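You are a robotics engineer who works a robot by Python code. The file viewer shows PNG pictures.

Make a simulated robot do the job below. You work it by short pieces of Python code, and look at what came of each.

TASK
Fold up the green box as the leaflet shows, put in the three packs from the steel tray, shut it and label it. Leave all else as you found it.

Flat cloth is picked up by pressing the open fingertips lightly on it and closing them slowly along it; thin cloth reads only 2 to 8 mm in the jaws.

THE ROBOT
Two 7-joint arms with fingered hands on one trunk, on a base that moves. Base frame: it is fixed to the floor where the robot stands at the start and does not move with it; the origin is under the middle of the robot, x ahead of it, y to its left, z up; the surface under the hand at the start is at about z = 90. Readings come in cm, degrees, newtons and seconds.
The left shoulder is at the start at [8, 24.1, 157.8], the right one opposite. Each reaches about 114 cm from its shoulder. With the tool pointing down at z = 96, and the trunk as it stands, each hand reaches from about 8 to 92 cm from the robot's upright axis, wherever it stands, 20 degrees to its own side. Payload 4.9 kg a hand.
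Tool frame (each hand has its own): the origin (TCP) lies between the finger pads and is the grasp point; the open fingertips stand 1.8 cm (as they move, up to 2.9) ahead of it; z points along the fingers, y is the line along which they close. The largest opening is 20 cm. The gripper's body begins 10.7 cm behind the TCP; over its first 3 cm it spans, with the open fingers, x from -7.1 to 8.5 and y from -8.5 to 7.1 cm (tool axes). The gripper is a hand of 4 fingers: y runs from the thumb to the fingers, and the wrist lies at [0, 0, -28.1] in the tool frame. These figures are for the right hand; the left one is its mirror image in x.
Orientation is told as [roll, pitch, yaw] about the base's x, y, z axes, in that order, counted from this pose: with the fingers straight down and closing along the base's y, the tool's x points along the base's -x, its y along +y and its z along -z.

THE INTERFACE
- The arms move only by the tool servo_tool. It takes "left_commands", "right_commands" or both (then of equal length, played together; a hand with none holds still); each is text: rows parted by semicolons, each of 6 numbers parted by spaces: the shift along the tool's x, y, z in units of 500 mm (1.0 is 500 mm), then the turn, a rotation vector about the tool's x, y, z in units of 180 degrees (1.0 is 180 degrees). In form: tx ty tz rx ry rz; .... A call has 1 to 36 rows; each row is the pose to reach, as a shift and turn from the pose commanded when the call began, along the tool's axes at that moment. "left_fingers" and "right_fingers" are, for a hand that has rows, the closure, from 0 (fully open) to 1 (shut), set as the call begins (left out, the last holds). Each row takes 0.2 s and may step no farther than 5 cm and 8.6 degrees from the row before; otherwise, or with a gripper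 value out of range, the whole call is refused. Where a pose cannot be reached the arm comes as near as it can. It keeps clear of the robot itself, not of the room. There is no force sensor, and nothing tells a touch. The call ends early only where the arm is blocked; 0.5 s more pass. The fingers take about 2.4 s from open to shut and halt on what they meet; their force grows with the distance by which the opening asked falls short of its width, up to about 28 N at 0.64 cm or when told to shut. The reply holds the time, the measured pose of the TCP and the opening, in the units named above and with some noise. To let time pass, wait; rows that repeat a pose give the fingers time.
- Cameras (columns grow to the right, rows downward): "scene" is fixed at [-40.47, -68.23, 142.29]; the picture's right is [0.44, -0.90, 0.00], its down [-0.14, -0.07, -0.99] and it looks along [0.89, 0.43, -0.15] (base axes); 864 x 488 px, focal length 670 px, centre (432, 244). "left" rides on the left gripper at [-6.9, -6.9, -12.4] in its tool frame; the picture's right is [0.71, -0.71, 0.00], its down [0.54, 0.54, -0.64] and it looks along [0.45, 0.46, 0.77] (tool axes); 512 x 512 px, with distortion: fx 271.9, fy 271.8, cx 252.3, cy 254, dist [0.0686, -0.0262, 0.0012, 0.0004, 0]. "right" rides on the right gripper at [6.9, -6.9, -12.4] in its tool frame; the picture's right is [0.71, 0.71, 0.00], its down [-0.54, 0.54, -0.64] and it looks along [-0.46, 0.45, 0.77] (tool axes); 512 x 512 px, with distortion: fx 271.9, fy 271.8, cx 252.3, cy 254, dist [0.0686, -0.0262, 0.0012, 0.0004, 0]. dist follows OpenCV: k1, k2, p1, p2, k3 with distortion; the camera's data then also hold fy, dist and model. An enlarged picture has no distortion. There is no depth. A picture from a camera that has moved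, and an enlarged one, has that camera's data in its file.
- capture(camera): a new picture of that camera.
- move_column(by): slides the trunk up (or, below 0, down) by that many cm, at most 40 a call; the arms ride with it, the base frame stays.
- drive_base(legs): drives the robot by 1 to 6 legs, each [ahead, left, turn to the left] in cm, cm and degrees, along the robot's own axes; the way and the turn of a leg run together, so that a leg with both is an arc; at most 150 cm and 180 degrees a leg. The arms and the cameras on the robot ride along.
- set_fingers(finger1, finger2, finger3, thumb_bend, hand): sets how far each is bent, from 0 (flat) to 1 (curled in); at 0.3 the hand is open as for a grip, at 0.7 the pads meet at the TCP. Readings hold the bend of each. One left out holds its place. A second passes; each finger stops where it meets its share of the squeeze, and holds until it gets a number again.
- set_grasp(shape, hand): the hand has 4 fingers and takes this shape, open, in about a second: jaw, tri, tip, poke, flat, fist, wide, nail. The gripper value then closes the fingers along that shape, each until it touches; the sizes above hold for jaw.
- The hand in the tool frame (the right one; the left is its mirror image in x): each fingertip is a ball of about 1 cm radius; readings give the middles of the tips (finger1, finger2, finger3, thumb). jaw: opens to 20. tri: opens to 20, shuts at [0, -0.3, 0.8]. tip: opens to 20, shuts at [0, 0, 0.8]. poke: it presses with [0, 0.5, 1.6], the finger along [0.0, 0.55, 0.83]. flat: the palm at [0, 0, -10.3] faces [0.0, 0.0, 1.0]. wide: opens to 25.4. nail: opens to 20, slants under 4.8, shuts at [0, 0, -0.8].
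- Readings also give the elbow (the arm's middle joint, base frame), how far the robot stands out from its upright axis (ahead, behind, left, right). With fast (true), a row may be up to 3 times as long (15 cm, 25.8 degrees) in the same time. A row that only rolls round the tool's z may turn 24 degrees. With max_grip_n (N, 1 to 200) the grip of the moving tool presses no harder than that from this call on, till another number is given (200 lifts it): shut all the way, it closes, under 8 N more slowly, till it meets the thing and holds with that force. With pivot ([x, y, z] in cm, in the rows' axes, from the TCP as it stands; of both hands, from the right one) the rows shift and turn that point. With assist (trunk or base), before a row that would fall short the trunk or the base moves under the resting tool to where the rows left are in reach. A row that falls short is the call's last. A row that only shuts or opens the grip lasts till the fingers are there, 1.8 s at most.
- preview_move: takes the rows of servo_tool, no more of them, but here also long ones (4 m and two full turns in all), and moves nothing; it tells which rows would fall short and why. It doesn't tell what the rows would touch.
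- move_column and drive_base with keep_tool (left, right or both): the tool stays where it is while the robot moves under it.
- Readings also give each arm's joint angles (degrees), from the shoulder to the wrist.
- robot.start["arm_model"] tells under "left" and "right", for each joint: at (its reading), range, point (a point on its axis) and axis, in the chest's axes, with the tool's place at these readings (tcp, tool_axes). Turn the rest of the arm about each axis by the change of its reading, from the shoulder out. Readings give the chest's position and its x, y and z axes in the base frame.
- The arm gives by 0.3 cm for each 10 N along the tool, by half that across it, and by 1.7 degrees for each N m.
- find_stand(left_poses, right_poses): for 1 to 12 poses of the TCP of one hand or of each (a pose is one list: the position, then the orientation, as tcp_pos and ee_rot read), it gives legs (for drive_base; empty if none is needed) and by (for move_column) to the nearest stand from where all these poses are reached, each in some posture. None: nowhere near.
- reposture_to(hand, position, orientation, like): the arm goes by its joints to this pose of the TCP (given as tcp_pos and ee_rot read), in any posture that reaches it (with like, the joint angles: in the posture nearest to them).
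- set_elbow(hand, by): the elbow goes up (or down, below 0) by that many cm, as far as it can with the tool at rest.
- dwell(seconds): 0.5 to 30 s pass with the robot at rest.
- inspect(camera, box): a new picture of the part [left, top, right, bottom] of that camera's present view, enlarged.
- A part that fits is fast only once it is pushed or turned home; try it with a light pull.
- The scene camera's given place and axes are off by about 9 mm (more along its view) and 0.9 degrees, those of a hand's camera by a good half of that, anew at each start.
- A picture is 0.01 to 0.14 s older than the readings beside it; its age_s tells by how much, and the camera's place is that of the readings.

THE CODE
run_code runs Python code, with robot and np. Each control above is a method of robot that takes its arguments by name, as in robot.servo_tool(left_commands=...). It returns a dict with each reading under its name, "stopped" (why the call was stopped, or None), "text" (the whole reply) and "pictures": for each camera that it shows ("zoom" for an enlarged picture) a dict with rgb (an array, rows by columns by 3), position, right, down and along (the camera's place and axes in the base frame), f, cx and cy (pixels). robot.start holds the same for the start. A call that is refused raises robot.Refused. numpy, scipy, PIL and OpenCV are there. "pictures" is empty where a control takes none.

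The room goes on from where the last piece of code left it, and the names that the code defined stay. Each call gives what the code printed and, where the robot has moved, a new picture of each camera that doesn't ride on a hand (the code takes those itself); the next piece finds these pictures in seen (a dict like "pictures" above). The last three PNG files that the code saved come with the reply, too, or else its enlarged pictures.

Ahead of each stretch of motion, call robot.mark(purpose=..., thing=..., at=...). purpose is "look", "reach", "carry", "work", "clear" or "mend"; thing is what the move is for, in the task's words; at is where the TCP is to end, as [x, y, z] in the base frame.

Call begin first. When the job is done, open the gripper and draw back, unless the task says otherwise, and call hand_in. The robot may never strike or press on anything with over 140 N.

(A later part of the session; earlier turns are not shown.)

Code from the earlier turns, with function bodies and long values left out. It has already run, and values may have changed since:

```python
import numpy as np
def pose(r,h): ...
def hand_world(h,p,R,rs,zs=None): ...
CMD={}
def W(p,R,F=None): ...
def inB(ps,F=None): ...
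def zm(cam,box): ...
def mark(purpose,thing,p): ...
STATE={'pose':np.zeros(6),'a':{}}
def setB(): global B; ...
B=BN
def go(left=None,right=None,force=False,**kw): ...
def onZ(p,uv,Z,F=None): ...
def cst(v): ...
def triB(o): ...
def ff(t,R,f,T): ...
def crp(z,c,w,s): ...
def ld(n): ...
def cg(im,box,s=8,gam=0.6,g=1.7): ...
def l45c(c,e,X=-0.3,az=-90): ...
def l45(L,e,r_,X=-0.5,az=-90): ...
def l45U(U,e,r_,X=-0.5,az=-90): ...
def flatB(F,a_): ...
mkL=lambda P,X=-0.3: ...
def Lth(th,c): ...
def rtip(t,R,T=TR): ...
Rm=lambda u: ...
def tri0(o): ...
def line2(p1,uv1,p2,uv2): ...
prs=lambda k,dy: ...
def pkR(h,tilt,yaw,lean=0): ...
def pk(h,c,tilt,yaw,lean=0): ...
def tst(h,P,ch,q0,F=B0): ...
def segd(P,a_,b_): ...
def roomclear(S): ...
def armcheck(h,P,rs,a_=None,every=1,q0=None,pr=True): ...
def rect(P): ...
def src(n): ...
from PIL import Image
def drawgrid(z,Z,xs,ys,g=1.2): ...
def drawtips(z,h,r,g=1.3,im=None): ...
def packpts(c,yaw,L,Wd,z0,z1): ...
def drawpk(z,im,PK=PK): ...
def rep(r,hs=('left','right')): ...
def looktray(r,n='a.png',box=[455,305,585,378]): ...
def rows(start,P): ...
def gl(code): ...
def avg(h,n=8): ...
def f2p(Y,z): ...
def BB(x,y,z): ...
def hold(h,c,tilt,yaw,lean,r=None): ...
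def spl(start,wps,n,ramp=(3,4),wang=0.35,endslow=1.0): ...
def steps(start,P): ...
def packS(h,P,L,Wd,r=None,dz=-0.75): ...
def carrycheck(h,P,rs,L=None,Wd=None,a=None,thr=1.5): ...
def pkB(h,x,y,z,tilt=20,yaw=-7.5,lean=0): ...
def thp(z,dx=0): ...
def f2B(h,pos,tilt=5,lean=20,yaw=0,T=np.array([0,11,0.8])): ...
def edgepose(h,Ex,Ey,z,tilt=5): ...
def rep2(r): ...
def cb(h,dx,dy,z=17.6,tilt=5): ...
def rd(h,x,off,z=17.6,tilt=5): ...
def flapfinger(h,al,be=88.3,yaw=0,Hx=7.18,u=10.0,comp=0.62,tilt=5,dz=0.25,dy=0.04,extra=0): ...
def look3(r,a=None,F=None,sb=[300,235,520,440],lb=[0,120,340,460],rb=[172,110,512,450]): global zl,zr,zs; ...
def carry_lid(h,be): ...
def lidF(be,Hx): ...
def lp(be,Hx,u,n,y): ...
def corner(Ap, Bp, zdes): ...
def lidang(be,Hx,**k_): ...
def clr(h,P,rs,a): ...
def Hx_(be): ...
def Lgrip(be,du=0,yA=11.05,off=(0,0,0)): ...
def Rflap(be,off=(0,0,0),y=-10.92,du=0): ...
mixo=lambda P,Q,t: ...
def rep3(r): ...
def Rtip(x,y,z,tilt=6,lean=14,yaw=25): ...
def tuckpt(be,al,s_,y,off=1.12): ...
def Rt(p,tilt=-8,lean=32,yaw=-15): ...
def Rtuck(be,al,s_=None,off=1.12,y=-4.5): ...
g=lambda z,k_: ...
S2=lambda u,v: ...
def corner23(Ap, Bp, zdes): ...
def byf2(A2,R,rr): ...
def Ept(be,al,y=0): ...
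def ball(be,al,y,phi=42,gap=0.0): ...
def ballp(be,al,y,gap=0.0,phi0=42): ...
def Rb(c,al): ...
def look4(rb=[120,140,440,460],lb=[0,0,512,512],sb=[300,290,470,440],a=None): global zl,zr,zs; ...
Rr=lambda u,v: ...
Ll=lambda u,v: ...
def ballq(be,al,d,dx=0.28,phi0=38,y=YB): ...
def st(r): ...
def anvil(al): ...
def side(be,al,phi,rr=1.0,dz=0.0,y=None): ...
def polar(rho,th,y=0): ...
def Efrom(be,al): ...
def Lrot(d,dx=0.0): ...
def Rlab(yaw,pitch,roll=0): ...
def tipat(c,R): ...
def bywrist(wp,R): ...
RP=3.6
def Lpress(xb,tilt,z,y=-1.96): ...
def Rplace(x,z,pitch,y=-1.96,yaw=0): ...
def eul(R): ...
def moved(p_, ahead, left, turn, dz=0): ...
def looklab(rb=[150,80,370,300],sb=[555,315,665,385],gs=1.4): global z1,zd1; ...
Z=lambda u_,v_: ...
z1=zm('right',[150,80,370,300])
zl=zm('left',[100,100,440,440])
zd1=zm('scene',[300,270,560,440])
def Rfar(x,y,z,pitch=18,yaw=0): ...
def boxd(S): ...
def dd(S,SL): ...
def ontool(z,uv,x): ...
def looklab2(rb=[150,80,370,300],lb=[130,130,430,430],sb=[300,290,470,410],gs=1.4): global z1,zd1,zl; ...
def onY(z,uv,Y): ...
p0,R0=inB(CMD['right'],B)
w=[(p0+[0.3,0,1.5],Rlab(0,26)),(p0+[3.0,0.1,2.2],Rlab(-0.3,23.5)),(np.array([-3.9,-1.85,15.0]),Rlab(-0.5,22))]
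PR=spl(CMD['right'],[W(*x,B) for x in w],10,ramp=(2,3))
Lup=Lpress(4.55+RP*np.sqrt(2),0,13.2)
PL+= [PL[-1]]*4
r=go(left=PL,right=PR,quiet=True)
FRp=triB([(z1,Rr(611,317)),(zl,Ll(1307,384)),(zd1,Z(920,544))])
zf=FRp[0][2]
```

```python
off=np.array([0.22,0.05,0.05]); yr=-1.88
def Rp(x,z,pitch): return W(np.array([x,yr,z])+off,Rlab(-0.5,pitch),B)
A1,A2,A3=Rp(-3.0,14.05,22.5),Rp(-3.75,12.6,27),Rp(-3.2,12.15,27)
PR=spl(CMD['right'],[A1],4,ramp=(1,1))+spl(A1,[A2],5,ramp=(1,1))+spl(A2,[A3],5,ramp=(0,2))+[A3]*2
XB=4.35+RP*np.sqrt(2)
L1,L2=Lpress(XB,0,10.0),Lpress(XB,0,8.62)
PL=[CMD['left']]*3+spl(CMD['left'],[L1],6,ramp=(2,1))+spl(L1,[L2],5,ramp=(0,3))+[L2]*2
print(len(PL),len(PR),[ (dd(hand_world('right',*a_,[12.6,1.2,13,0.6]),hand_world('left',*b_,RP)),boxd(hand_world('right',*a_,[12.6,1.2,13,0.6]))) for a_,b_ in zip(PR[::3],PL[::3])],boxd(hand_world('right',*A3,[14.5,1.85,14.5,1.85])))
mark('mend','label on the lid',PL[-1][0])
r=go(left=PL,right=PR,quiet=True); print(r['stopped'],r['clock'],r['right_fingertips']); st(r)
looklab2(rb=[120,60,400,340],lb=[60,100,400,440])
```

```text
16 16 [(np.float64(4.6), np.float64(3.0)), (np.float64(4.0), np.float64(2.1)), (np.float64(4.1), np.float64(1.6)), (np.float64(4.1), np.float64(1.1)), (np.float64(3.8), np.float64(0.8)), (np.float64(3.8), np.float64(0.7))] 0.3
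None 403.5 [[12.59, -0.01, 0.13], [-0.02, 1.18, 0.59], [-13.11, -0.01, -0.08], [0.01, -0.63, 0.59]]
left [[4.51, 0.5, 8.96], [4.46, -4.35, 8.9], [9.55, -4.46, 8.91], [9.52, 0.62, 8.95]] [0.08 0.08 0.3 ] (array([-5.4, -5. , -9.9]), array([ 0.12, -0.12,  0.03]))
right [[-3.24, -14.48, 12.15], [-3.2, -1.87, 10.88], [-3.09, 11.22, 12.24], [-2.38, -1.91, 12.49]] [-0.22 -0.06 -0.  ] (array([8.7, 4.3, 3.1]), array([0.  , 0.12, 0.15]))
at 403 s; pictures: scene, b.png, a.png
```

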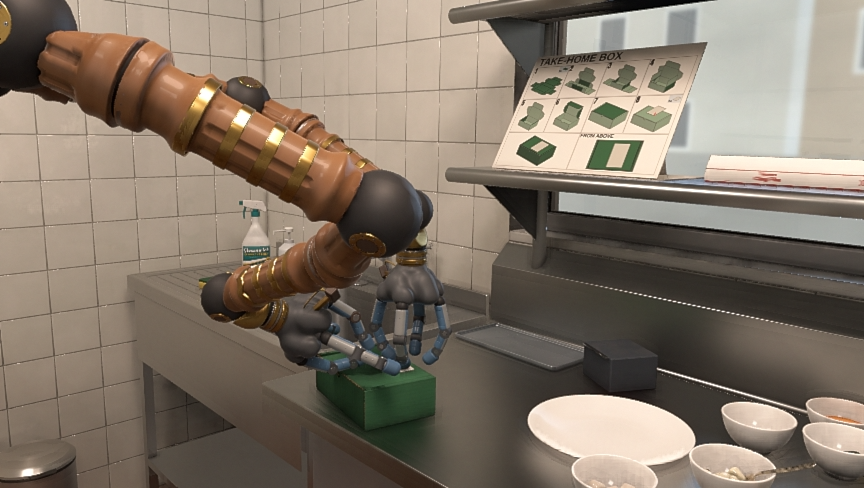

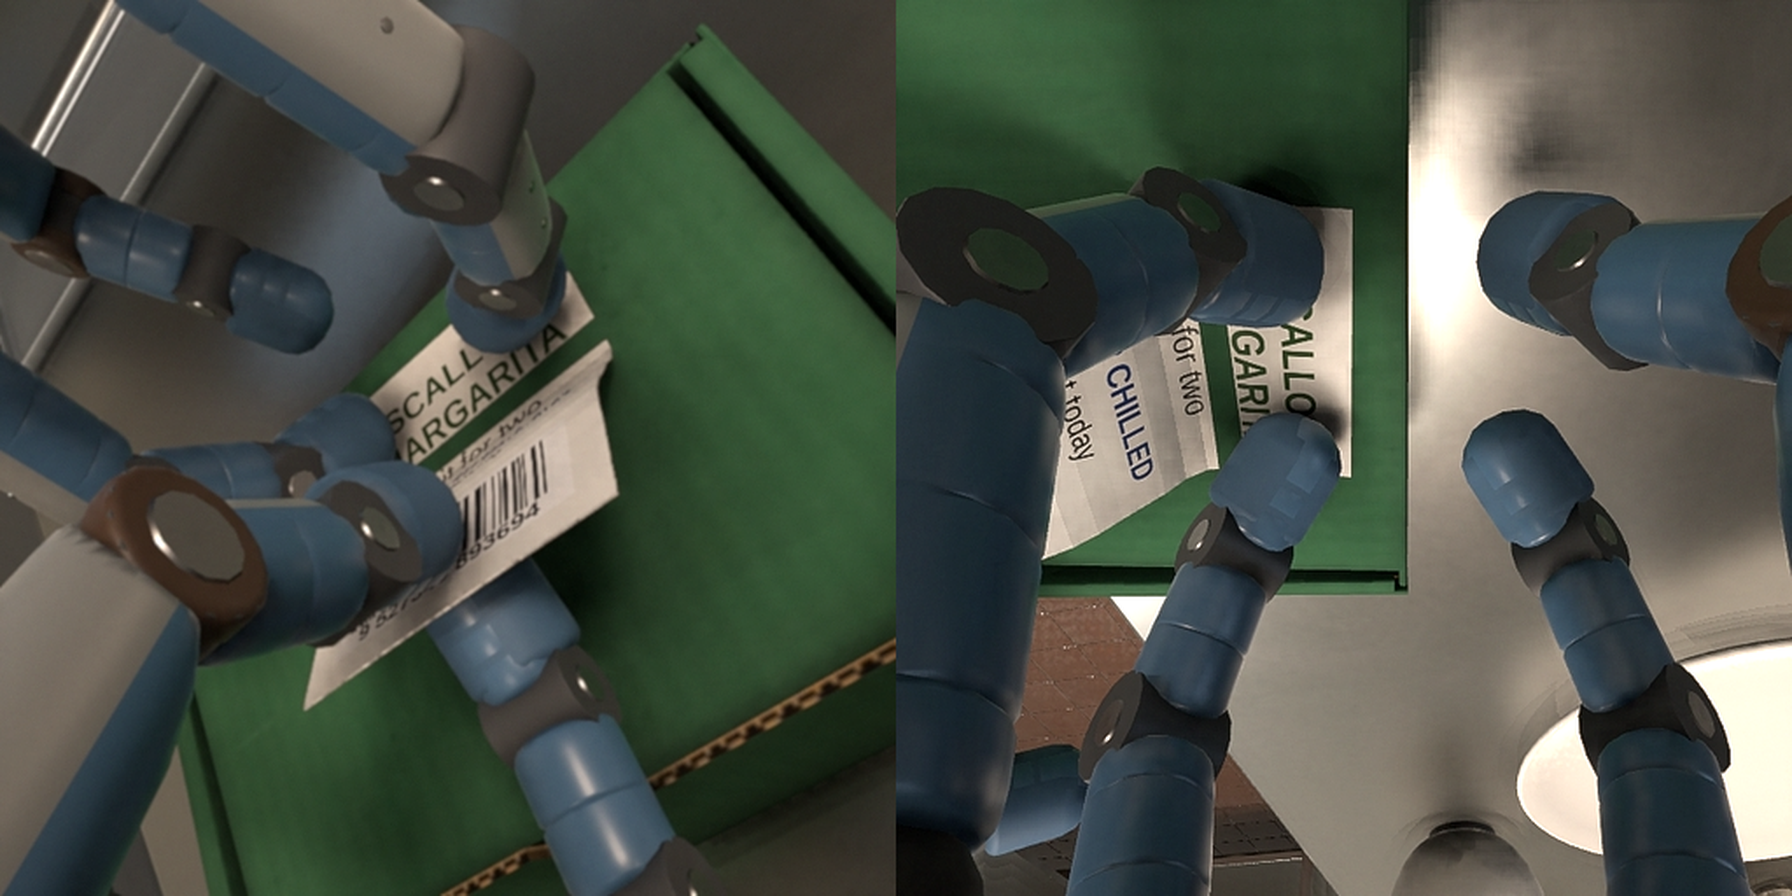

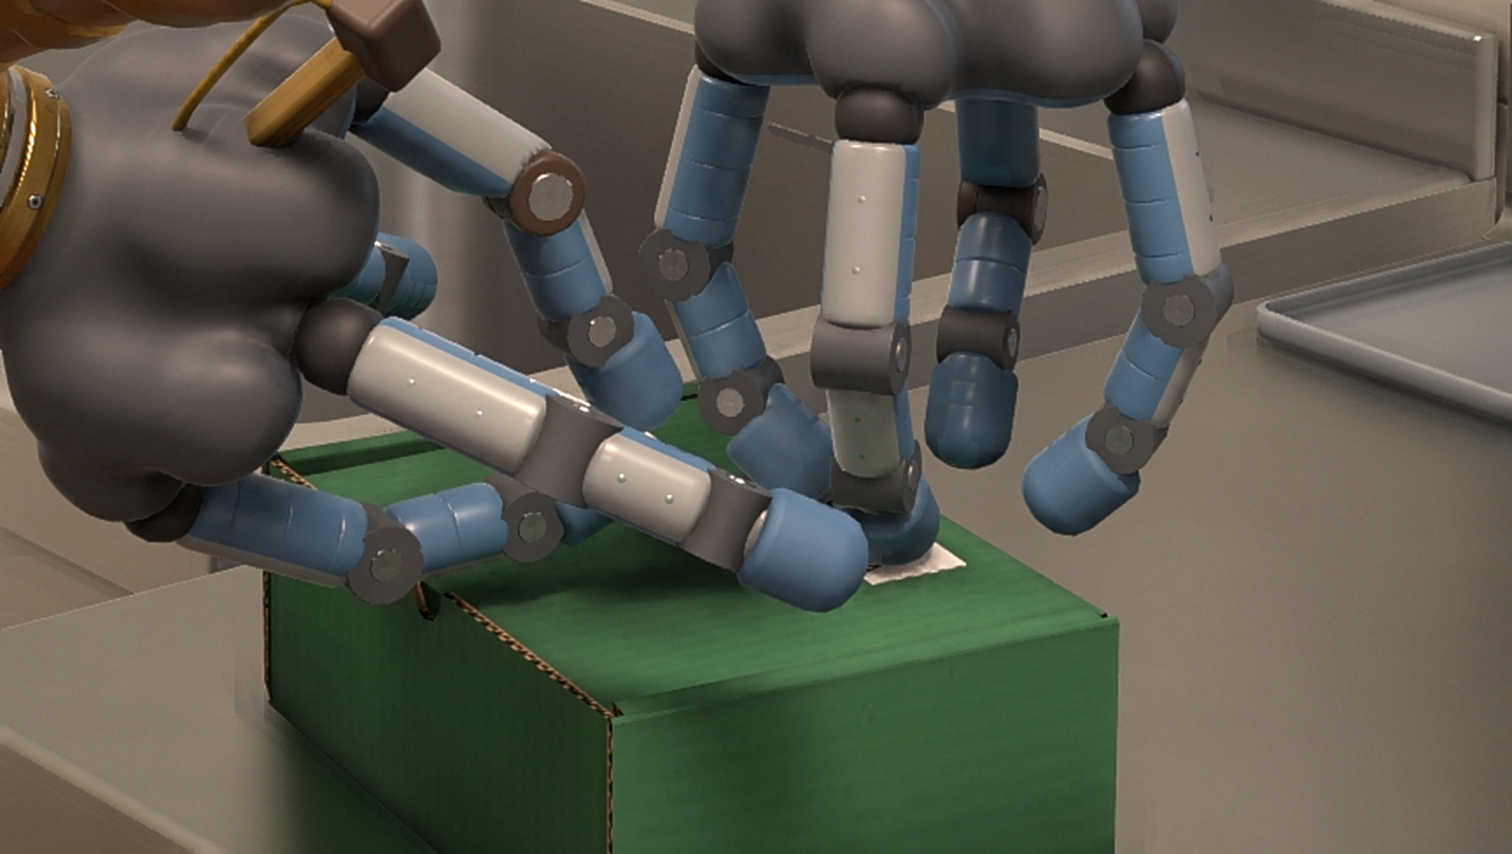

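```python
print('FL',onZ(zl,Ll(1352,210),7.45).round(2),'FR',onZ(zl,Ll(1351,477),7.45).round(2),'hinge',onZ(zl,Ll(1408,300),7.5).round(2),'FR scene',onZ(zd1,Z(966,563),7.45).round(2))
mark('clear','label',CMD['right'][0])
t0=r['clock']; r=go(right=[CMD['right']],rf=0.91,quiet=True); print(r['stopped'],r['clock']-t0,r['right_gripper_width'],r['right_fingertips'],r['right_bend']); st(r)
looklab2(rb=[120,60,400,340],lb=[60,100,400,440])
```

```text
FL [6.06 1.53 7.45] FR [ 5.64 -6.16  7.45] hinge [ 7.18 -0.57  7.5 ] FR scene [ 5.92 -5.77  7.45]
None 1.5 2.23 [[14.6, -0.03, -1.34], [-0.04, 2.24, 0.83], [-14.21, -0.01, -1.08], [-0.02, -1.78, 0.79]] [0.0, 0.64, 0.0, 0.67]
left [[4.39, 0.7, 8.97], [4.46, -4.47, 8.94], [9.57, -4.44, 8.93], [9.53, 0.64, 8.97]] [0.09 0.09 0.32] (array([ -6.2,  -6.3, -10.5]), array([ 0.08, -0.08,  0.03]))
right [[-4.52, -16.46, 12.85], [-3.45, -1.82, 9.87], [-3.97, 12.35, 12.77], [-1.67, -1.87, 13.48]] [-0.2  -0.04  0.05] (array([ 7.2,  2.7, -0.2]), array([-0.06,  0.06,  0.09]))
at 405 s; pictures: scene, b.png, a.png
```

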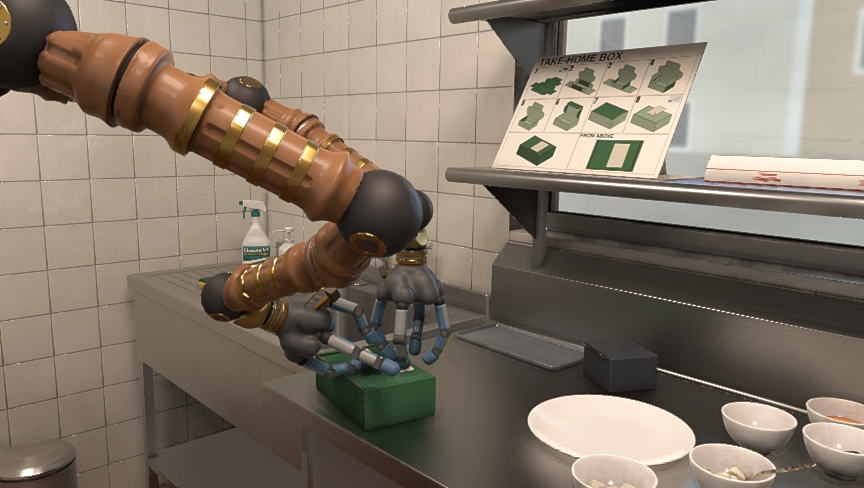

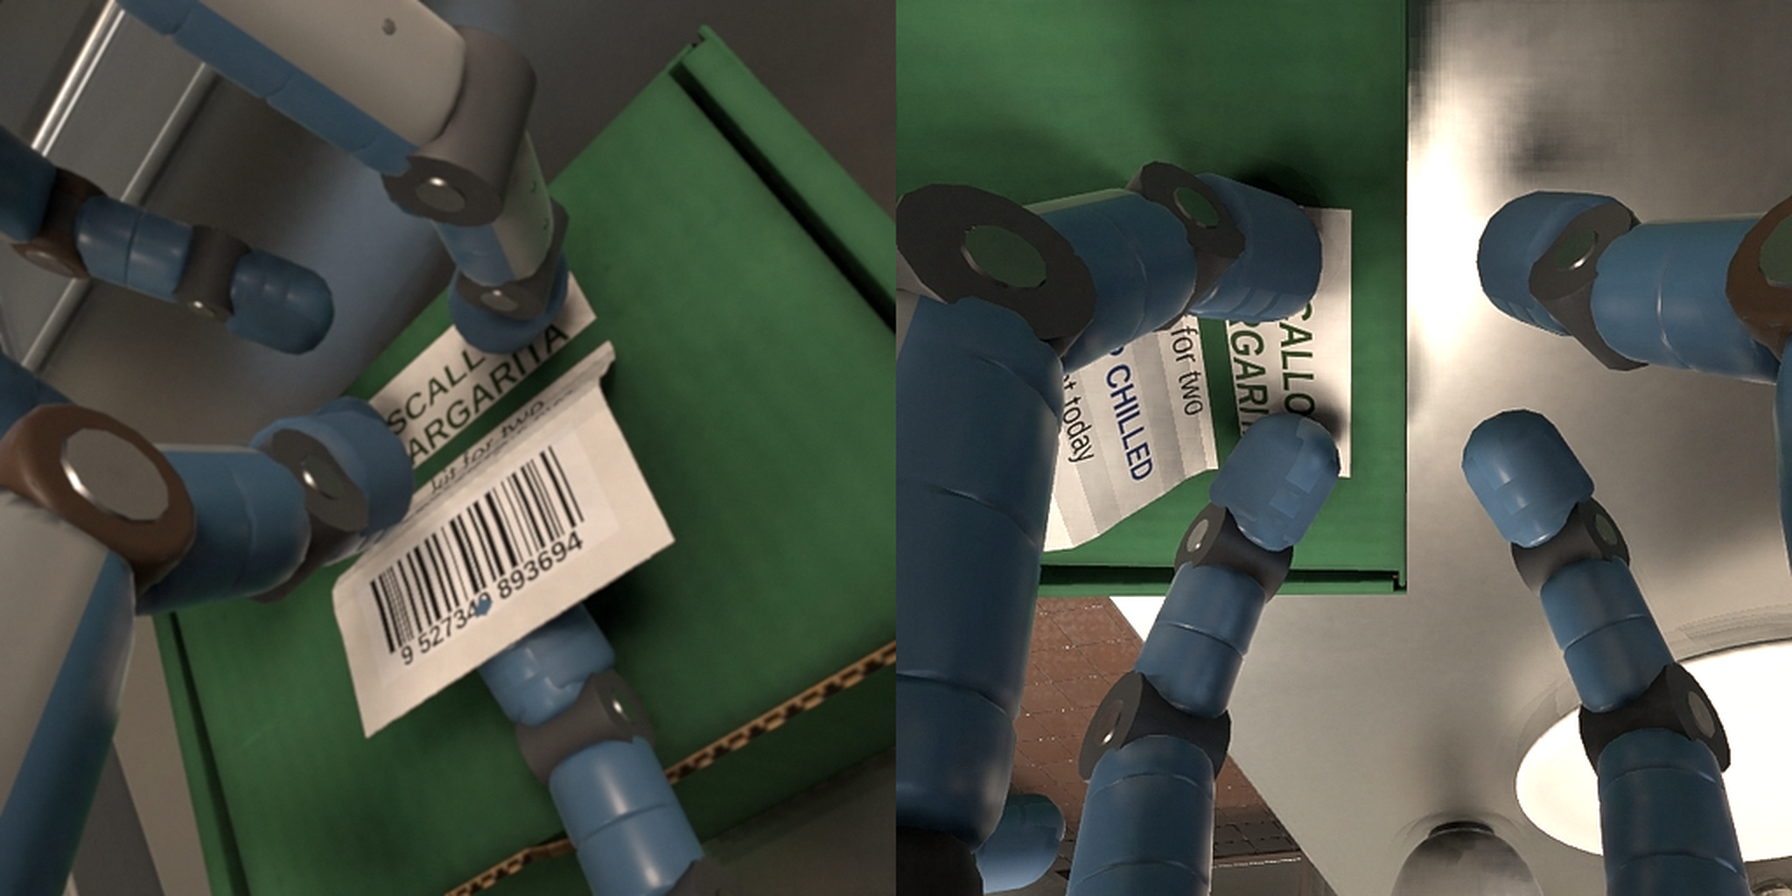

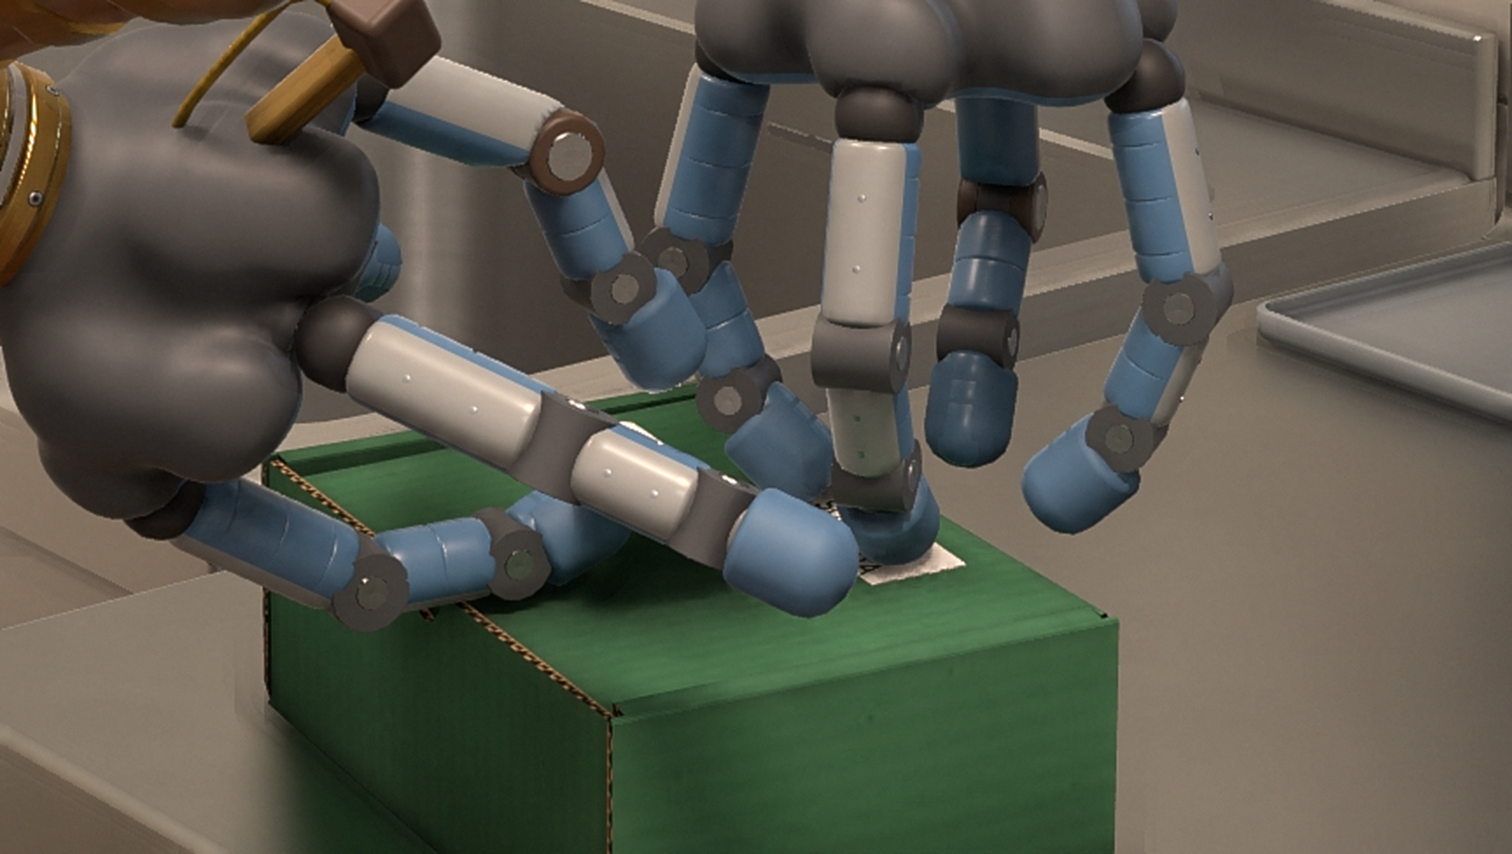

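```python
p0,R0=inB(CMD['right'],B)
PR=spl(CMD['right'],[W(p0+[-0.9,0,0.08],R0,B)],4,ramp=(1,1))
mark('clear','label',PR[-1][0])
r=go(right=PR,quiet=True); print(r['stopped'],r['clock'],r['right_fingertips']); st(r)
looklab2(rb=[120,60,400,340],lb=[60,100,400,440])
```

```text
None 406.3 [[14.31, -0.08, -1.03], [-0.01, 2.43, 0.95], [-14.21, -0.01, -1.08], [-0.02, -1.78, 0.79]]
left [[4.4, 0.71, 8.98], [4.47, -4.47, 8.96], [9.57, -4.43, 8.93], [9.53, 0.65, 8.98]] [0.1  0.1  0.33] (array([ -6.7,  -6.7, -10.9]), array([ 0.08, -0.17,  0.03]))
right [[-5.05, -16.13, 12.87], [-4.28, -1.82, 9.74], [-4.85, 12.39, 12.83], [-2.52, -1.83, 13.57]] [-0.15 -0.    0.06] (array([ 5.2,  0.1, -1.4]), array([0.  , 0.12, 0.03]))
at 406 s; pictures: scene, b.png, a.png
```

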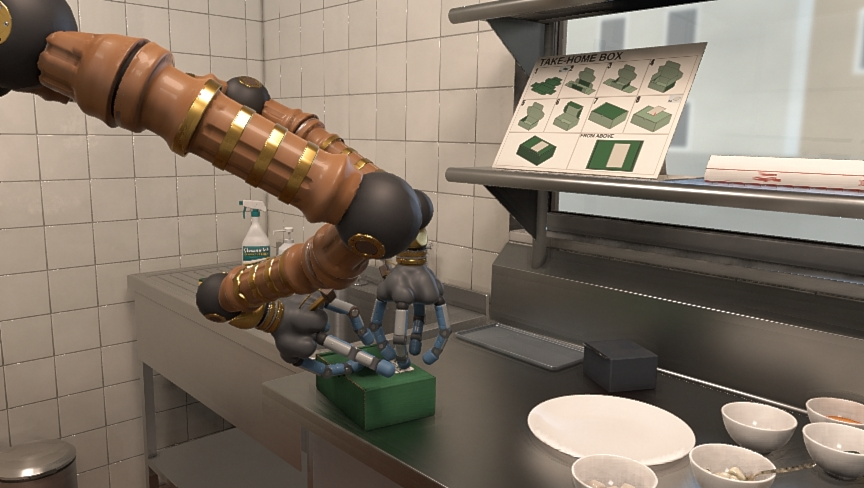

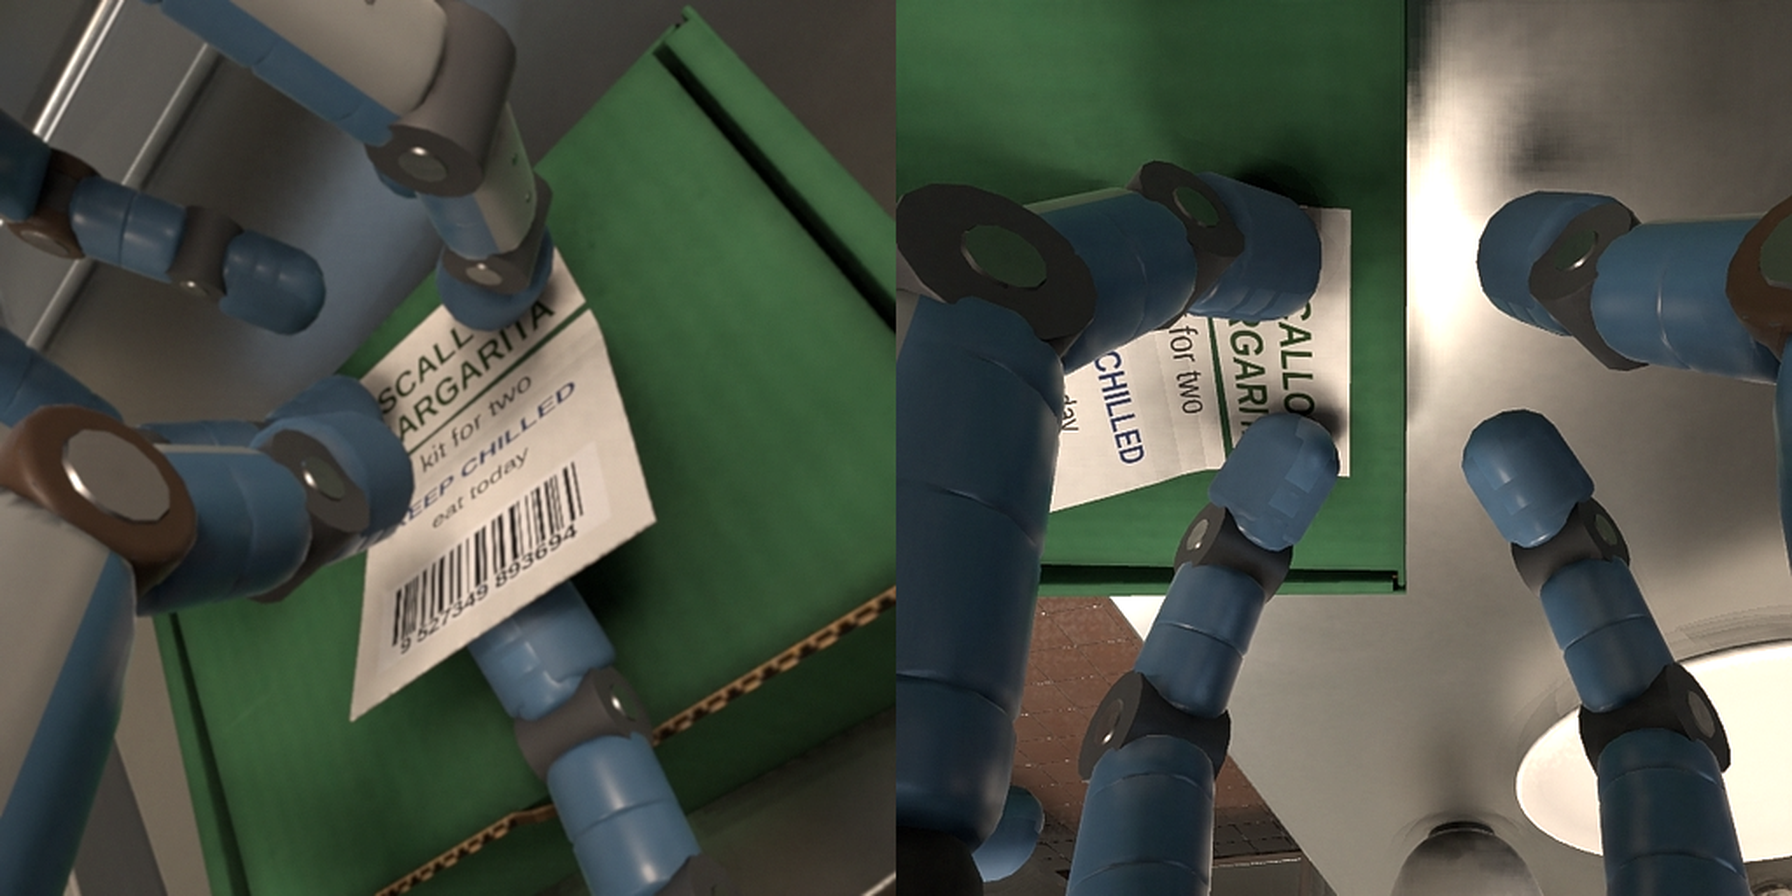

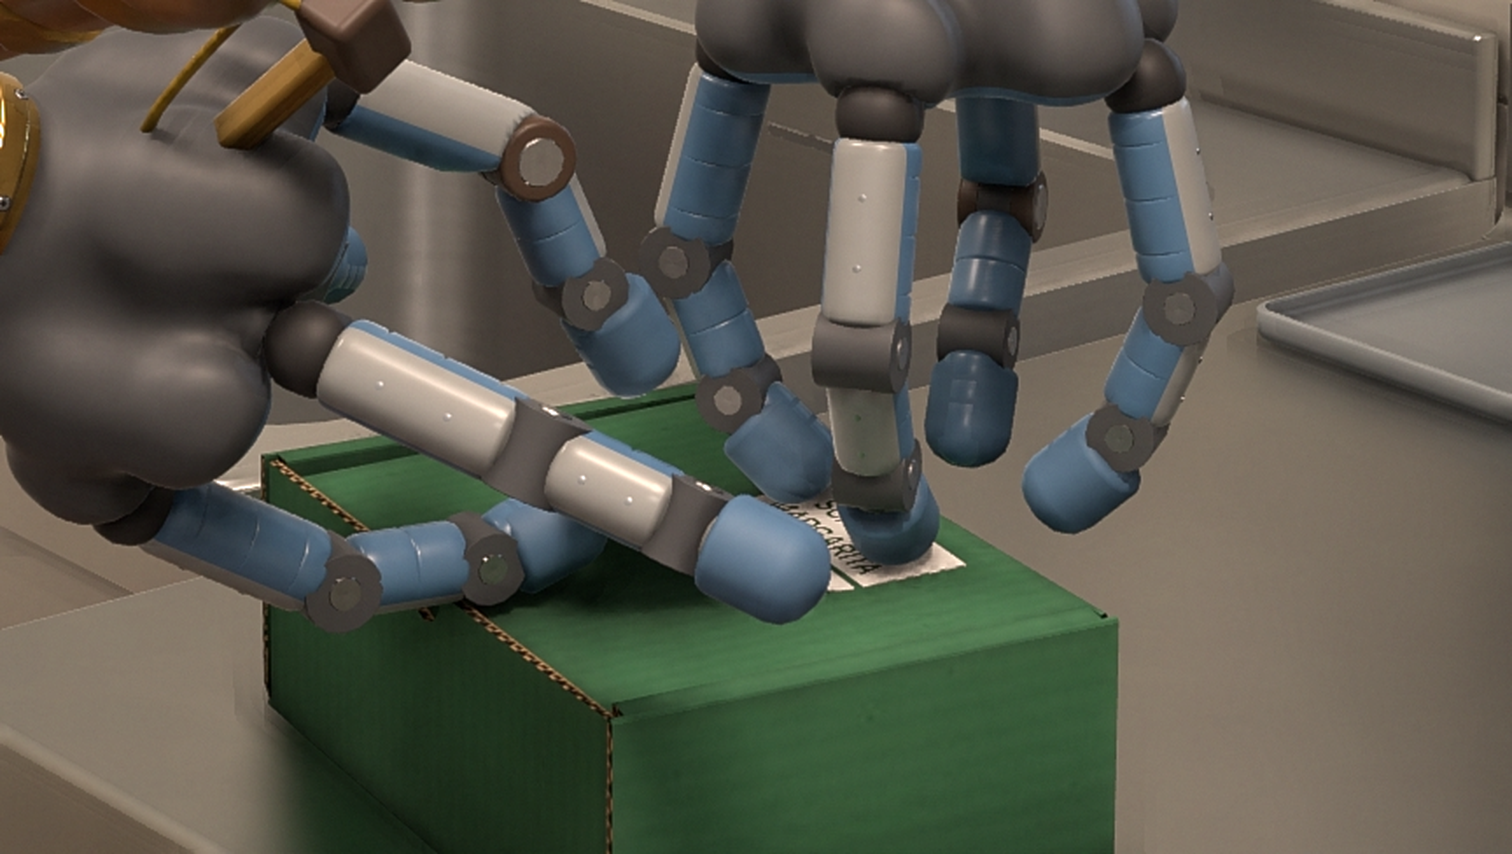

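```python
pr_,Rr_=pose(r,'right')
for nm,NR,NL in(('before',(675,542),(366,738)),('now',(655,520),(352,720))):
    best=None
    for xc in np.linspace(-0.8,0.8,33):
        a_=ontool(z1,Rr(*NR),xc+3.78); b_=ontool(z1,Rr(*NL),xc-3.78); e=np.hypot(*(a_-b_)[1:])
        if best is None or e<best[0]: best=(e,xc,a_,b_)
    print(nm,best,'xc=0:',ontool(z1,Rr(*NR),3.78),ontool(z1,Rr(*NL),-3.78))
zA=zm('right',[210,180,350,320]); zC=zm('left',[0,150,260,410]); zB=zm('scene',[335,345,420,385])
Image.fromarray(np.hstack([g(zA,1.4),g(zC,1.4)])).resize((1792,896),Image.LANCZOS).save('b.png'); Image.fromarray(g(zB,1.4)).resize((1512,854),Image.LANCZOS).save('a.png')
```

```text
before (np.float64(0.29), np.float64(0.0), array([ 3.78,  2.26, -0.27]), array([-3.78,  2.05, -0.07])) xc=0: [ 3.78  2.26 -0.27] [-3.78  2.05 -0.07]
now (np.float64(0.270185121722126), np.float64(-0.050000000000000044), array([3.73, 1.85, 0.01]), array([-3.83,  1.68,  0.22])) xc=0: [ 3.78  1.72 -0.18] [-3.78  1.64  0.17]
at 406 s; pictures: b.png, a.png
```

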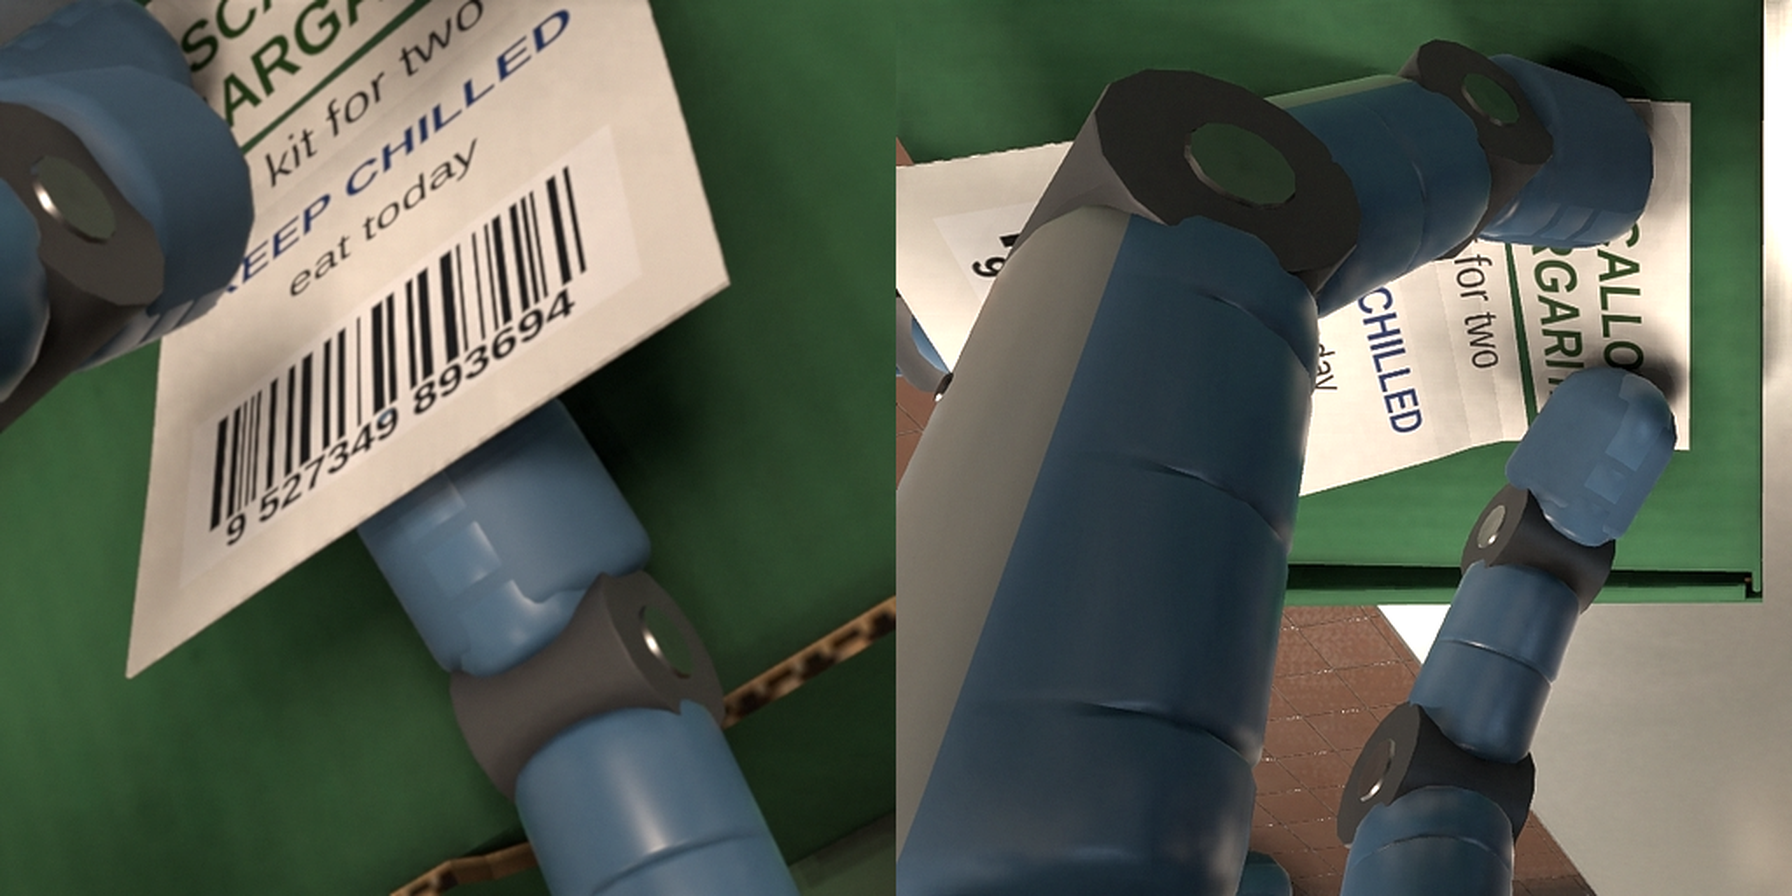

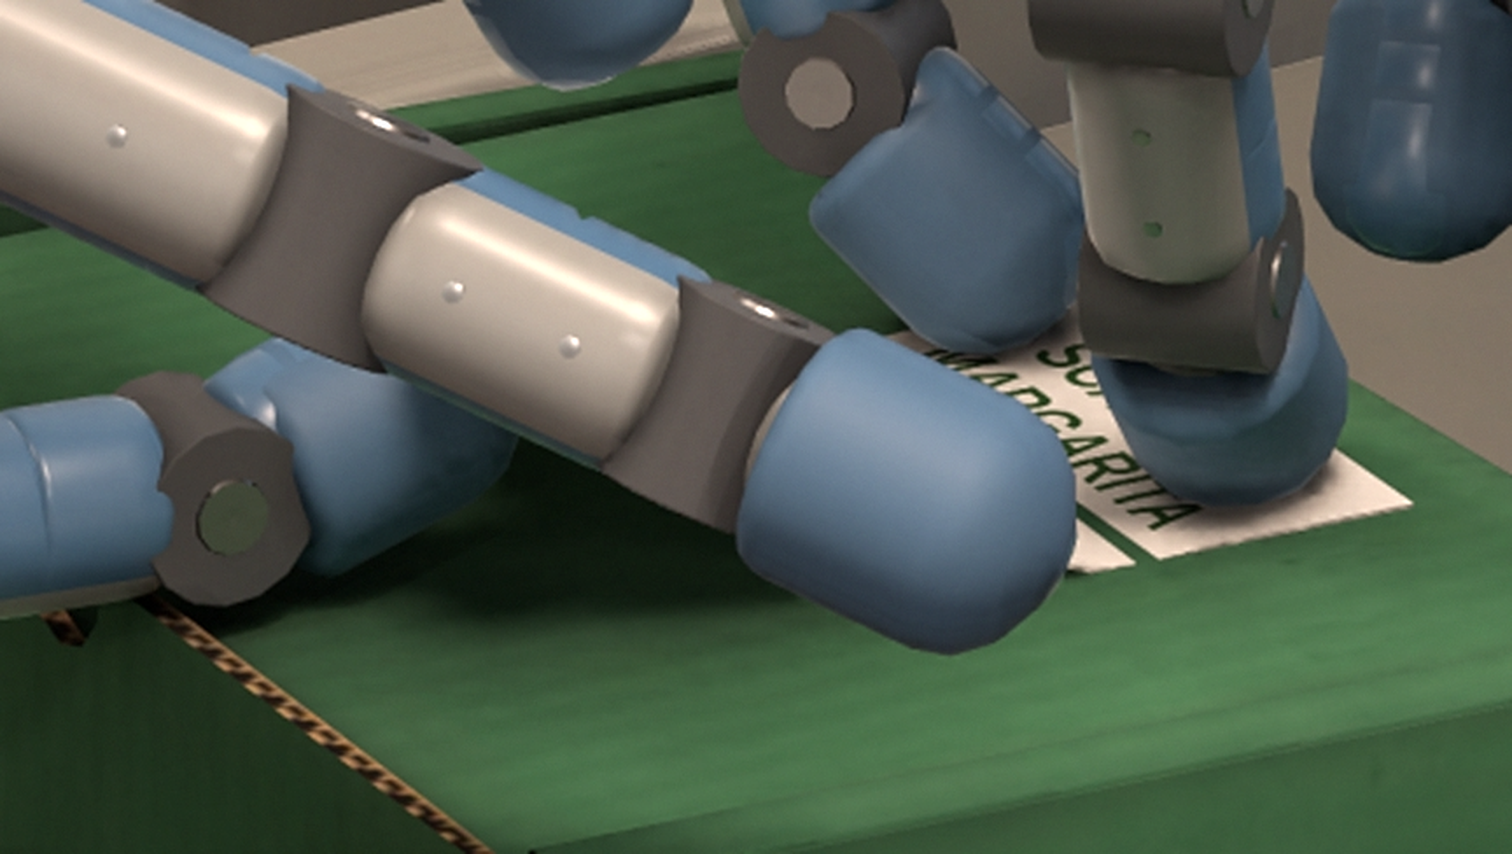

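```python
p0,R0=inB(CMD['right'],B)
PR=spl(CMD['right'],[W(p0+[-1.05,0,0.05],R0,B)],4,ramp=(1,1))
r=go(right=PR,quiet=True); print(r['stopped'],r['clock'],r['right_fingertips']); st(r)
looklab2(rb=[120,60,400,340],lb=[60,100,400,440])
```

```text
None 407.6 [[14.43, 0.02, -1.08], [-0.01, 1.88, 0.77], [-14.21, -0.01, -1.08], [-0.02, -1.78, 0.79]]
left [[4.27, 0.68, 9.07], [4.33, -4.5, 9.04], [9.44, -4.46, 9.02], [9.4, 0.62, 9.07]] [-0.03  0.07  0.42] (array([  2.4,  -4.8, -13.9]), array([ 0.04, -0.12,  0.03]))
right [[-6.35, -16.21, 12.92], [-5.41, -1.77, 10.42], [-6.06, 12.43, 12.95], [-3.73, -1.78, 13.67]] [-0.31  0.04  0.12] (array([11. , -2.9, -2.8]), array([ 0.  , -0.  ,  0.03]))
at 408 s; pictures: scene, b.png, a.png
```

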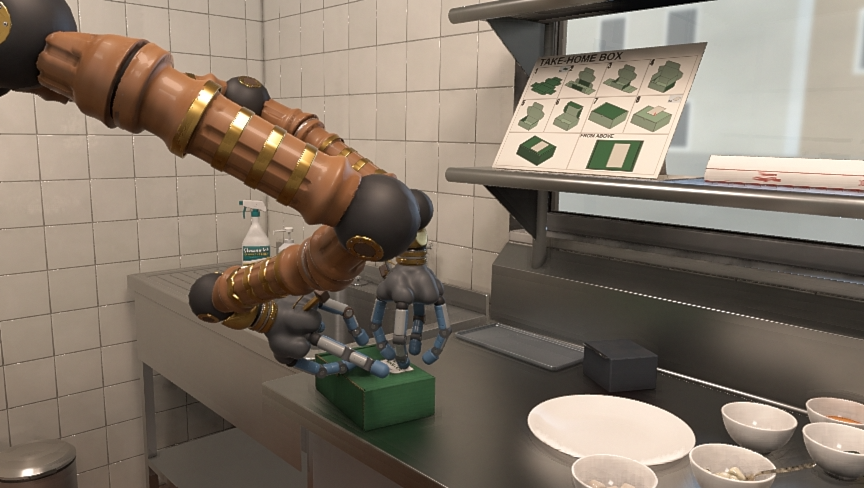

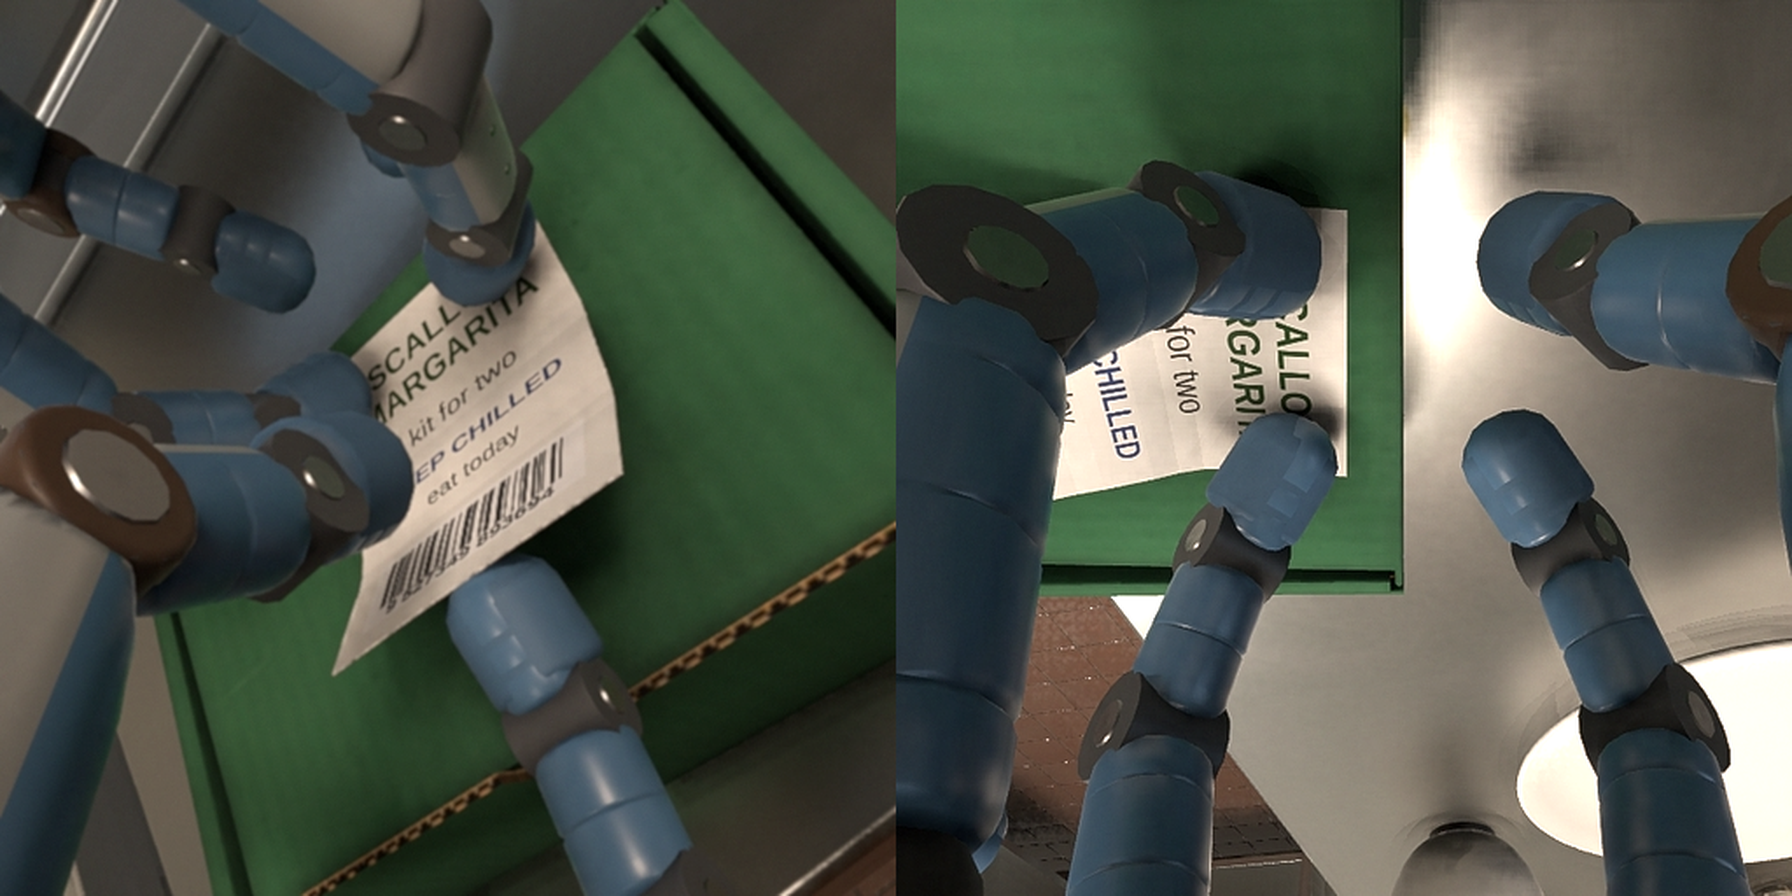

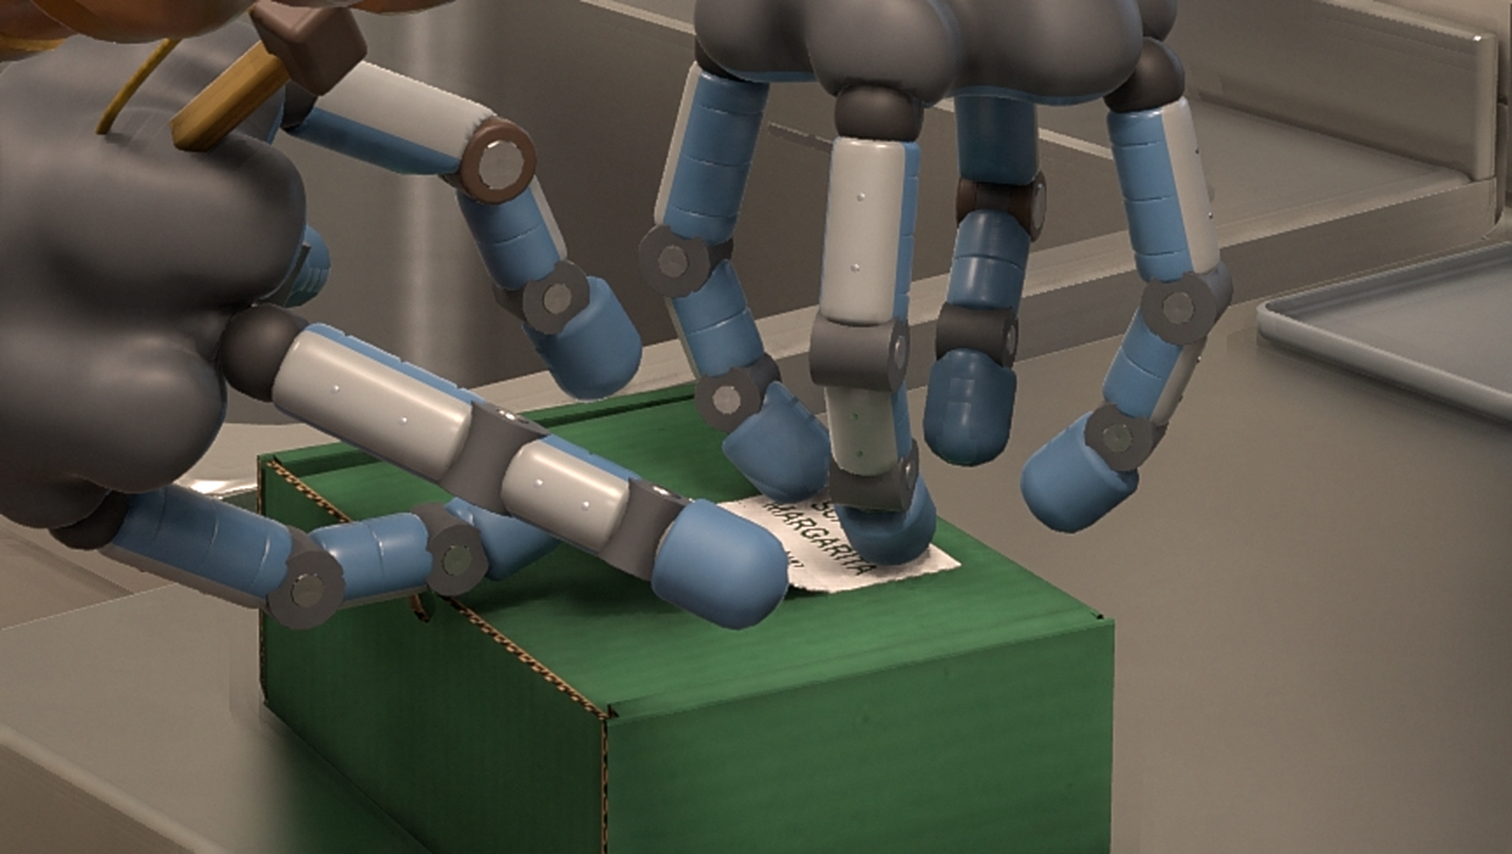

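```python
p0,R0=inB(CMD['right'],B)
PR=spl(CMD['right'],[W(p0+[-1.5,0,0.1],R0,B),W(p0+[-4.2,0,0.7],Rlab(-0.5,29),B)],7,ramp=(2,2))
mark('clear','label',PR[-1][0])
r=go(right=PR,quiet=True); print(r['stopped'],r['clock'],r['right_fingertips'],r['right_joint angles']); st(r)
looklab2(rb=[120,30,420,330],lb=[0,100,360,460])
```

```text
None 409.3 [[14.43, 0.02, -1.08], [-0.01, 1.88, 0.77], [-14.21, -0.01, -1.08], [-0.02, -1.78, 0.79]] [31.5, 64.9, -134.0, 124.3, -11.3, -104.3, -61.9]
left [[4.24, 0.68, 9.04], [4.3, -4.5, 9.02], [9.4, -4.47, 9.0], [9.37, 0.6, 9.03]] [-0.07  0.07  0.39] (array([  4.4,  -4.3, -12.9]), array([ 0.17, -0.17,  0.09]))
right [[-10.4, -16.29, 13.57], [-9.56, -1.85, 11.1], [-10.15, 12.35, 13.7], [-7.78, -1.87, 14.3]] [-0.2  -0.04  0.09] (array([ 6.8,  2.6, -2.4]), array([-0.12,  0.12, -0.03]))
at 409 s; pictures: scene, b.png, a.png
```

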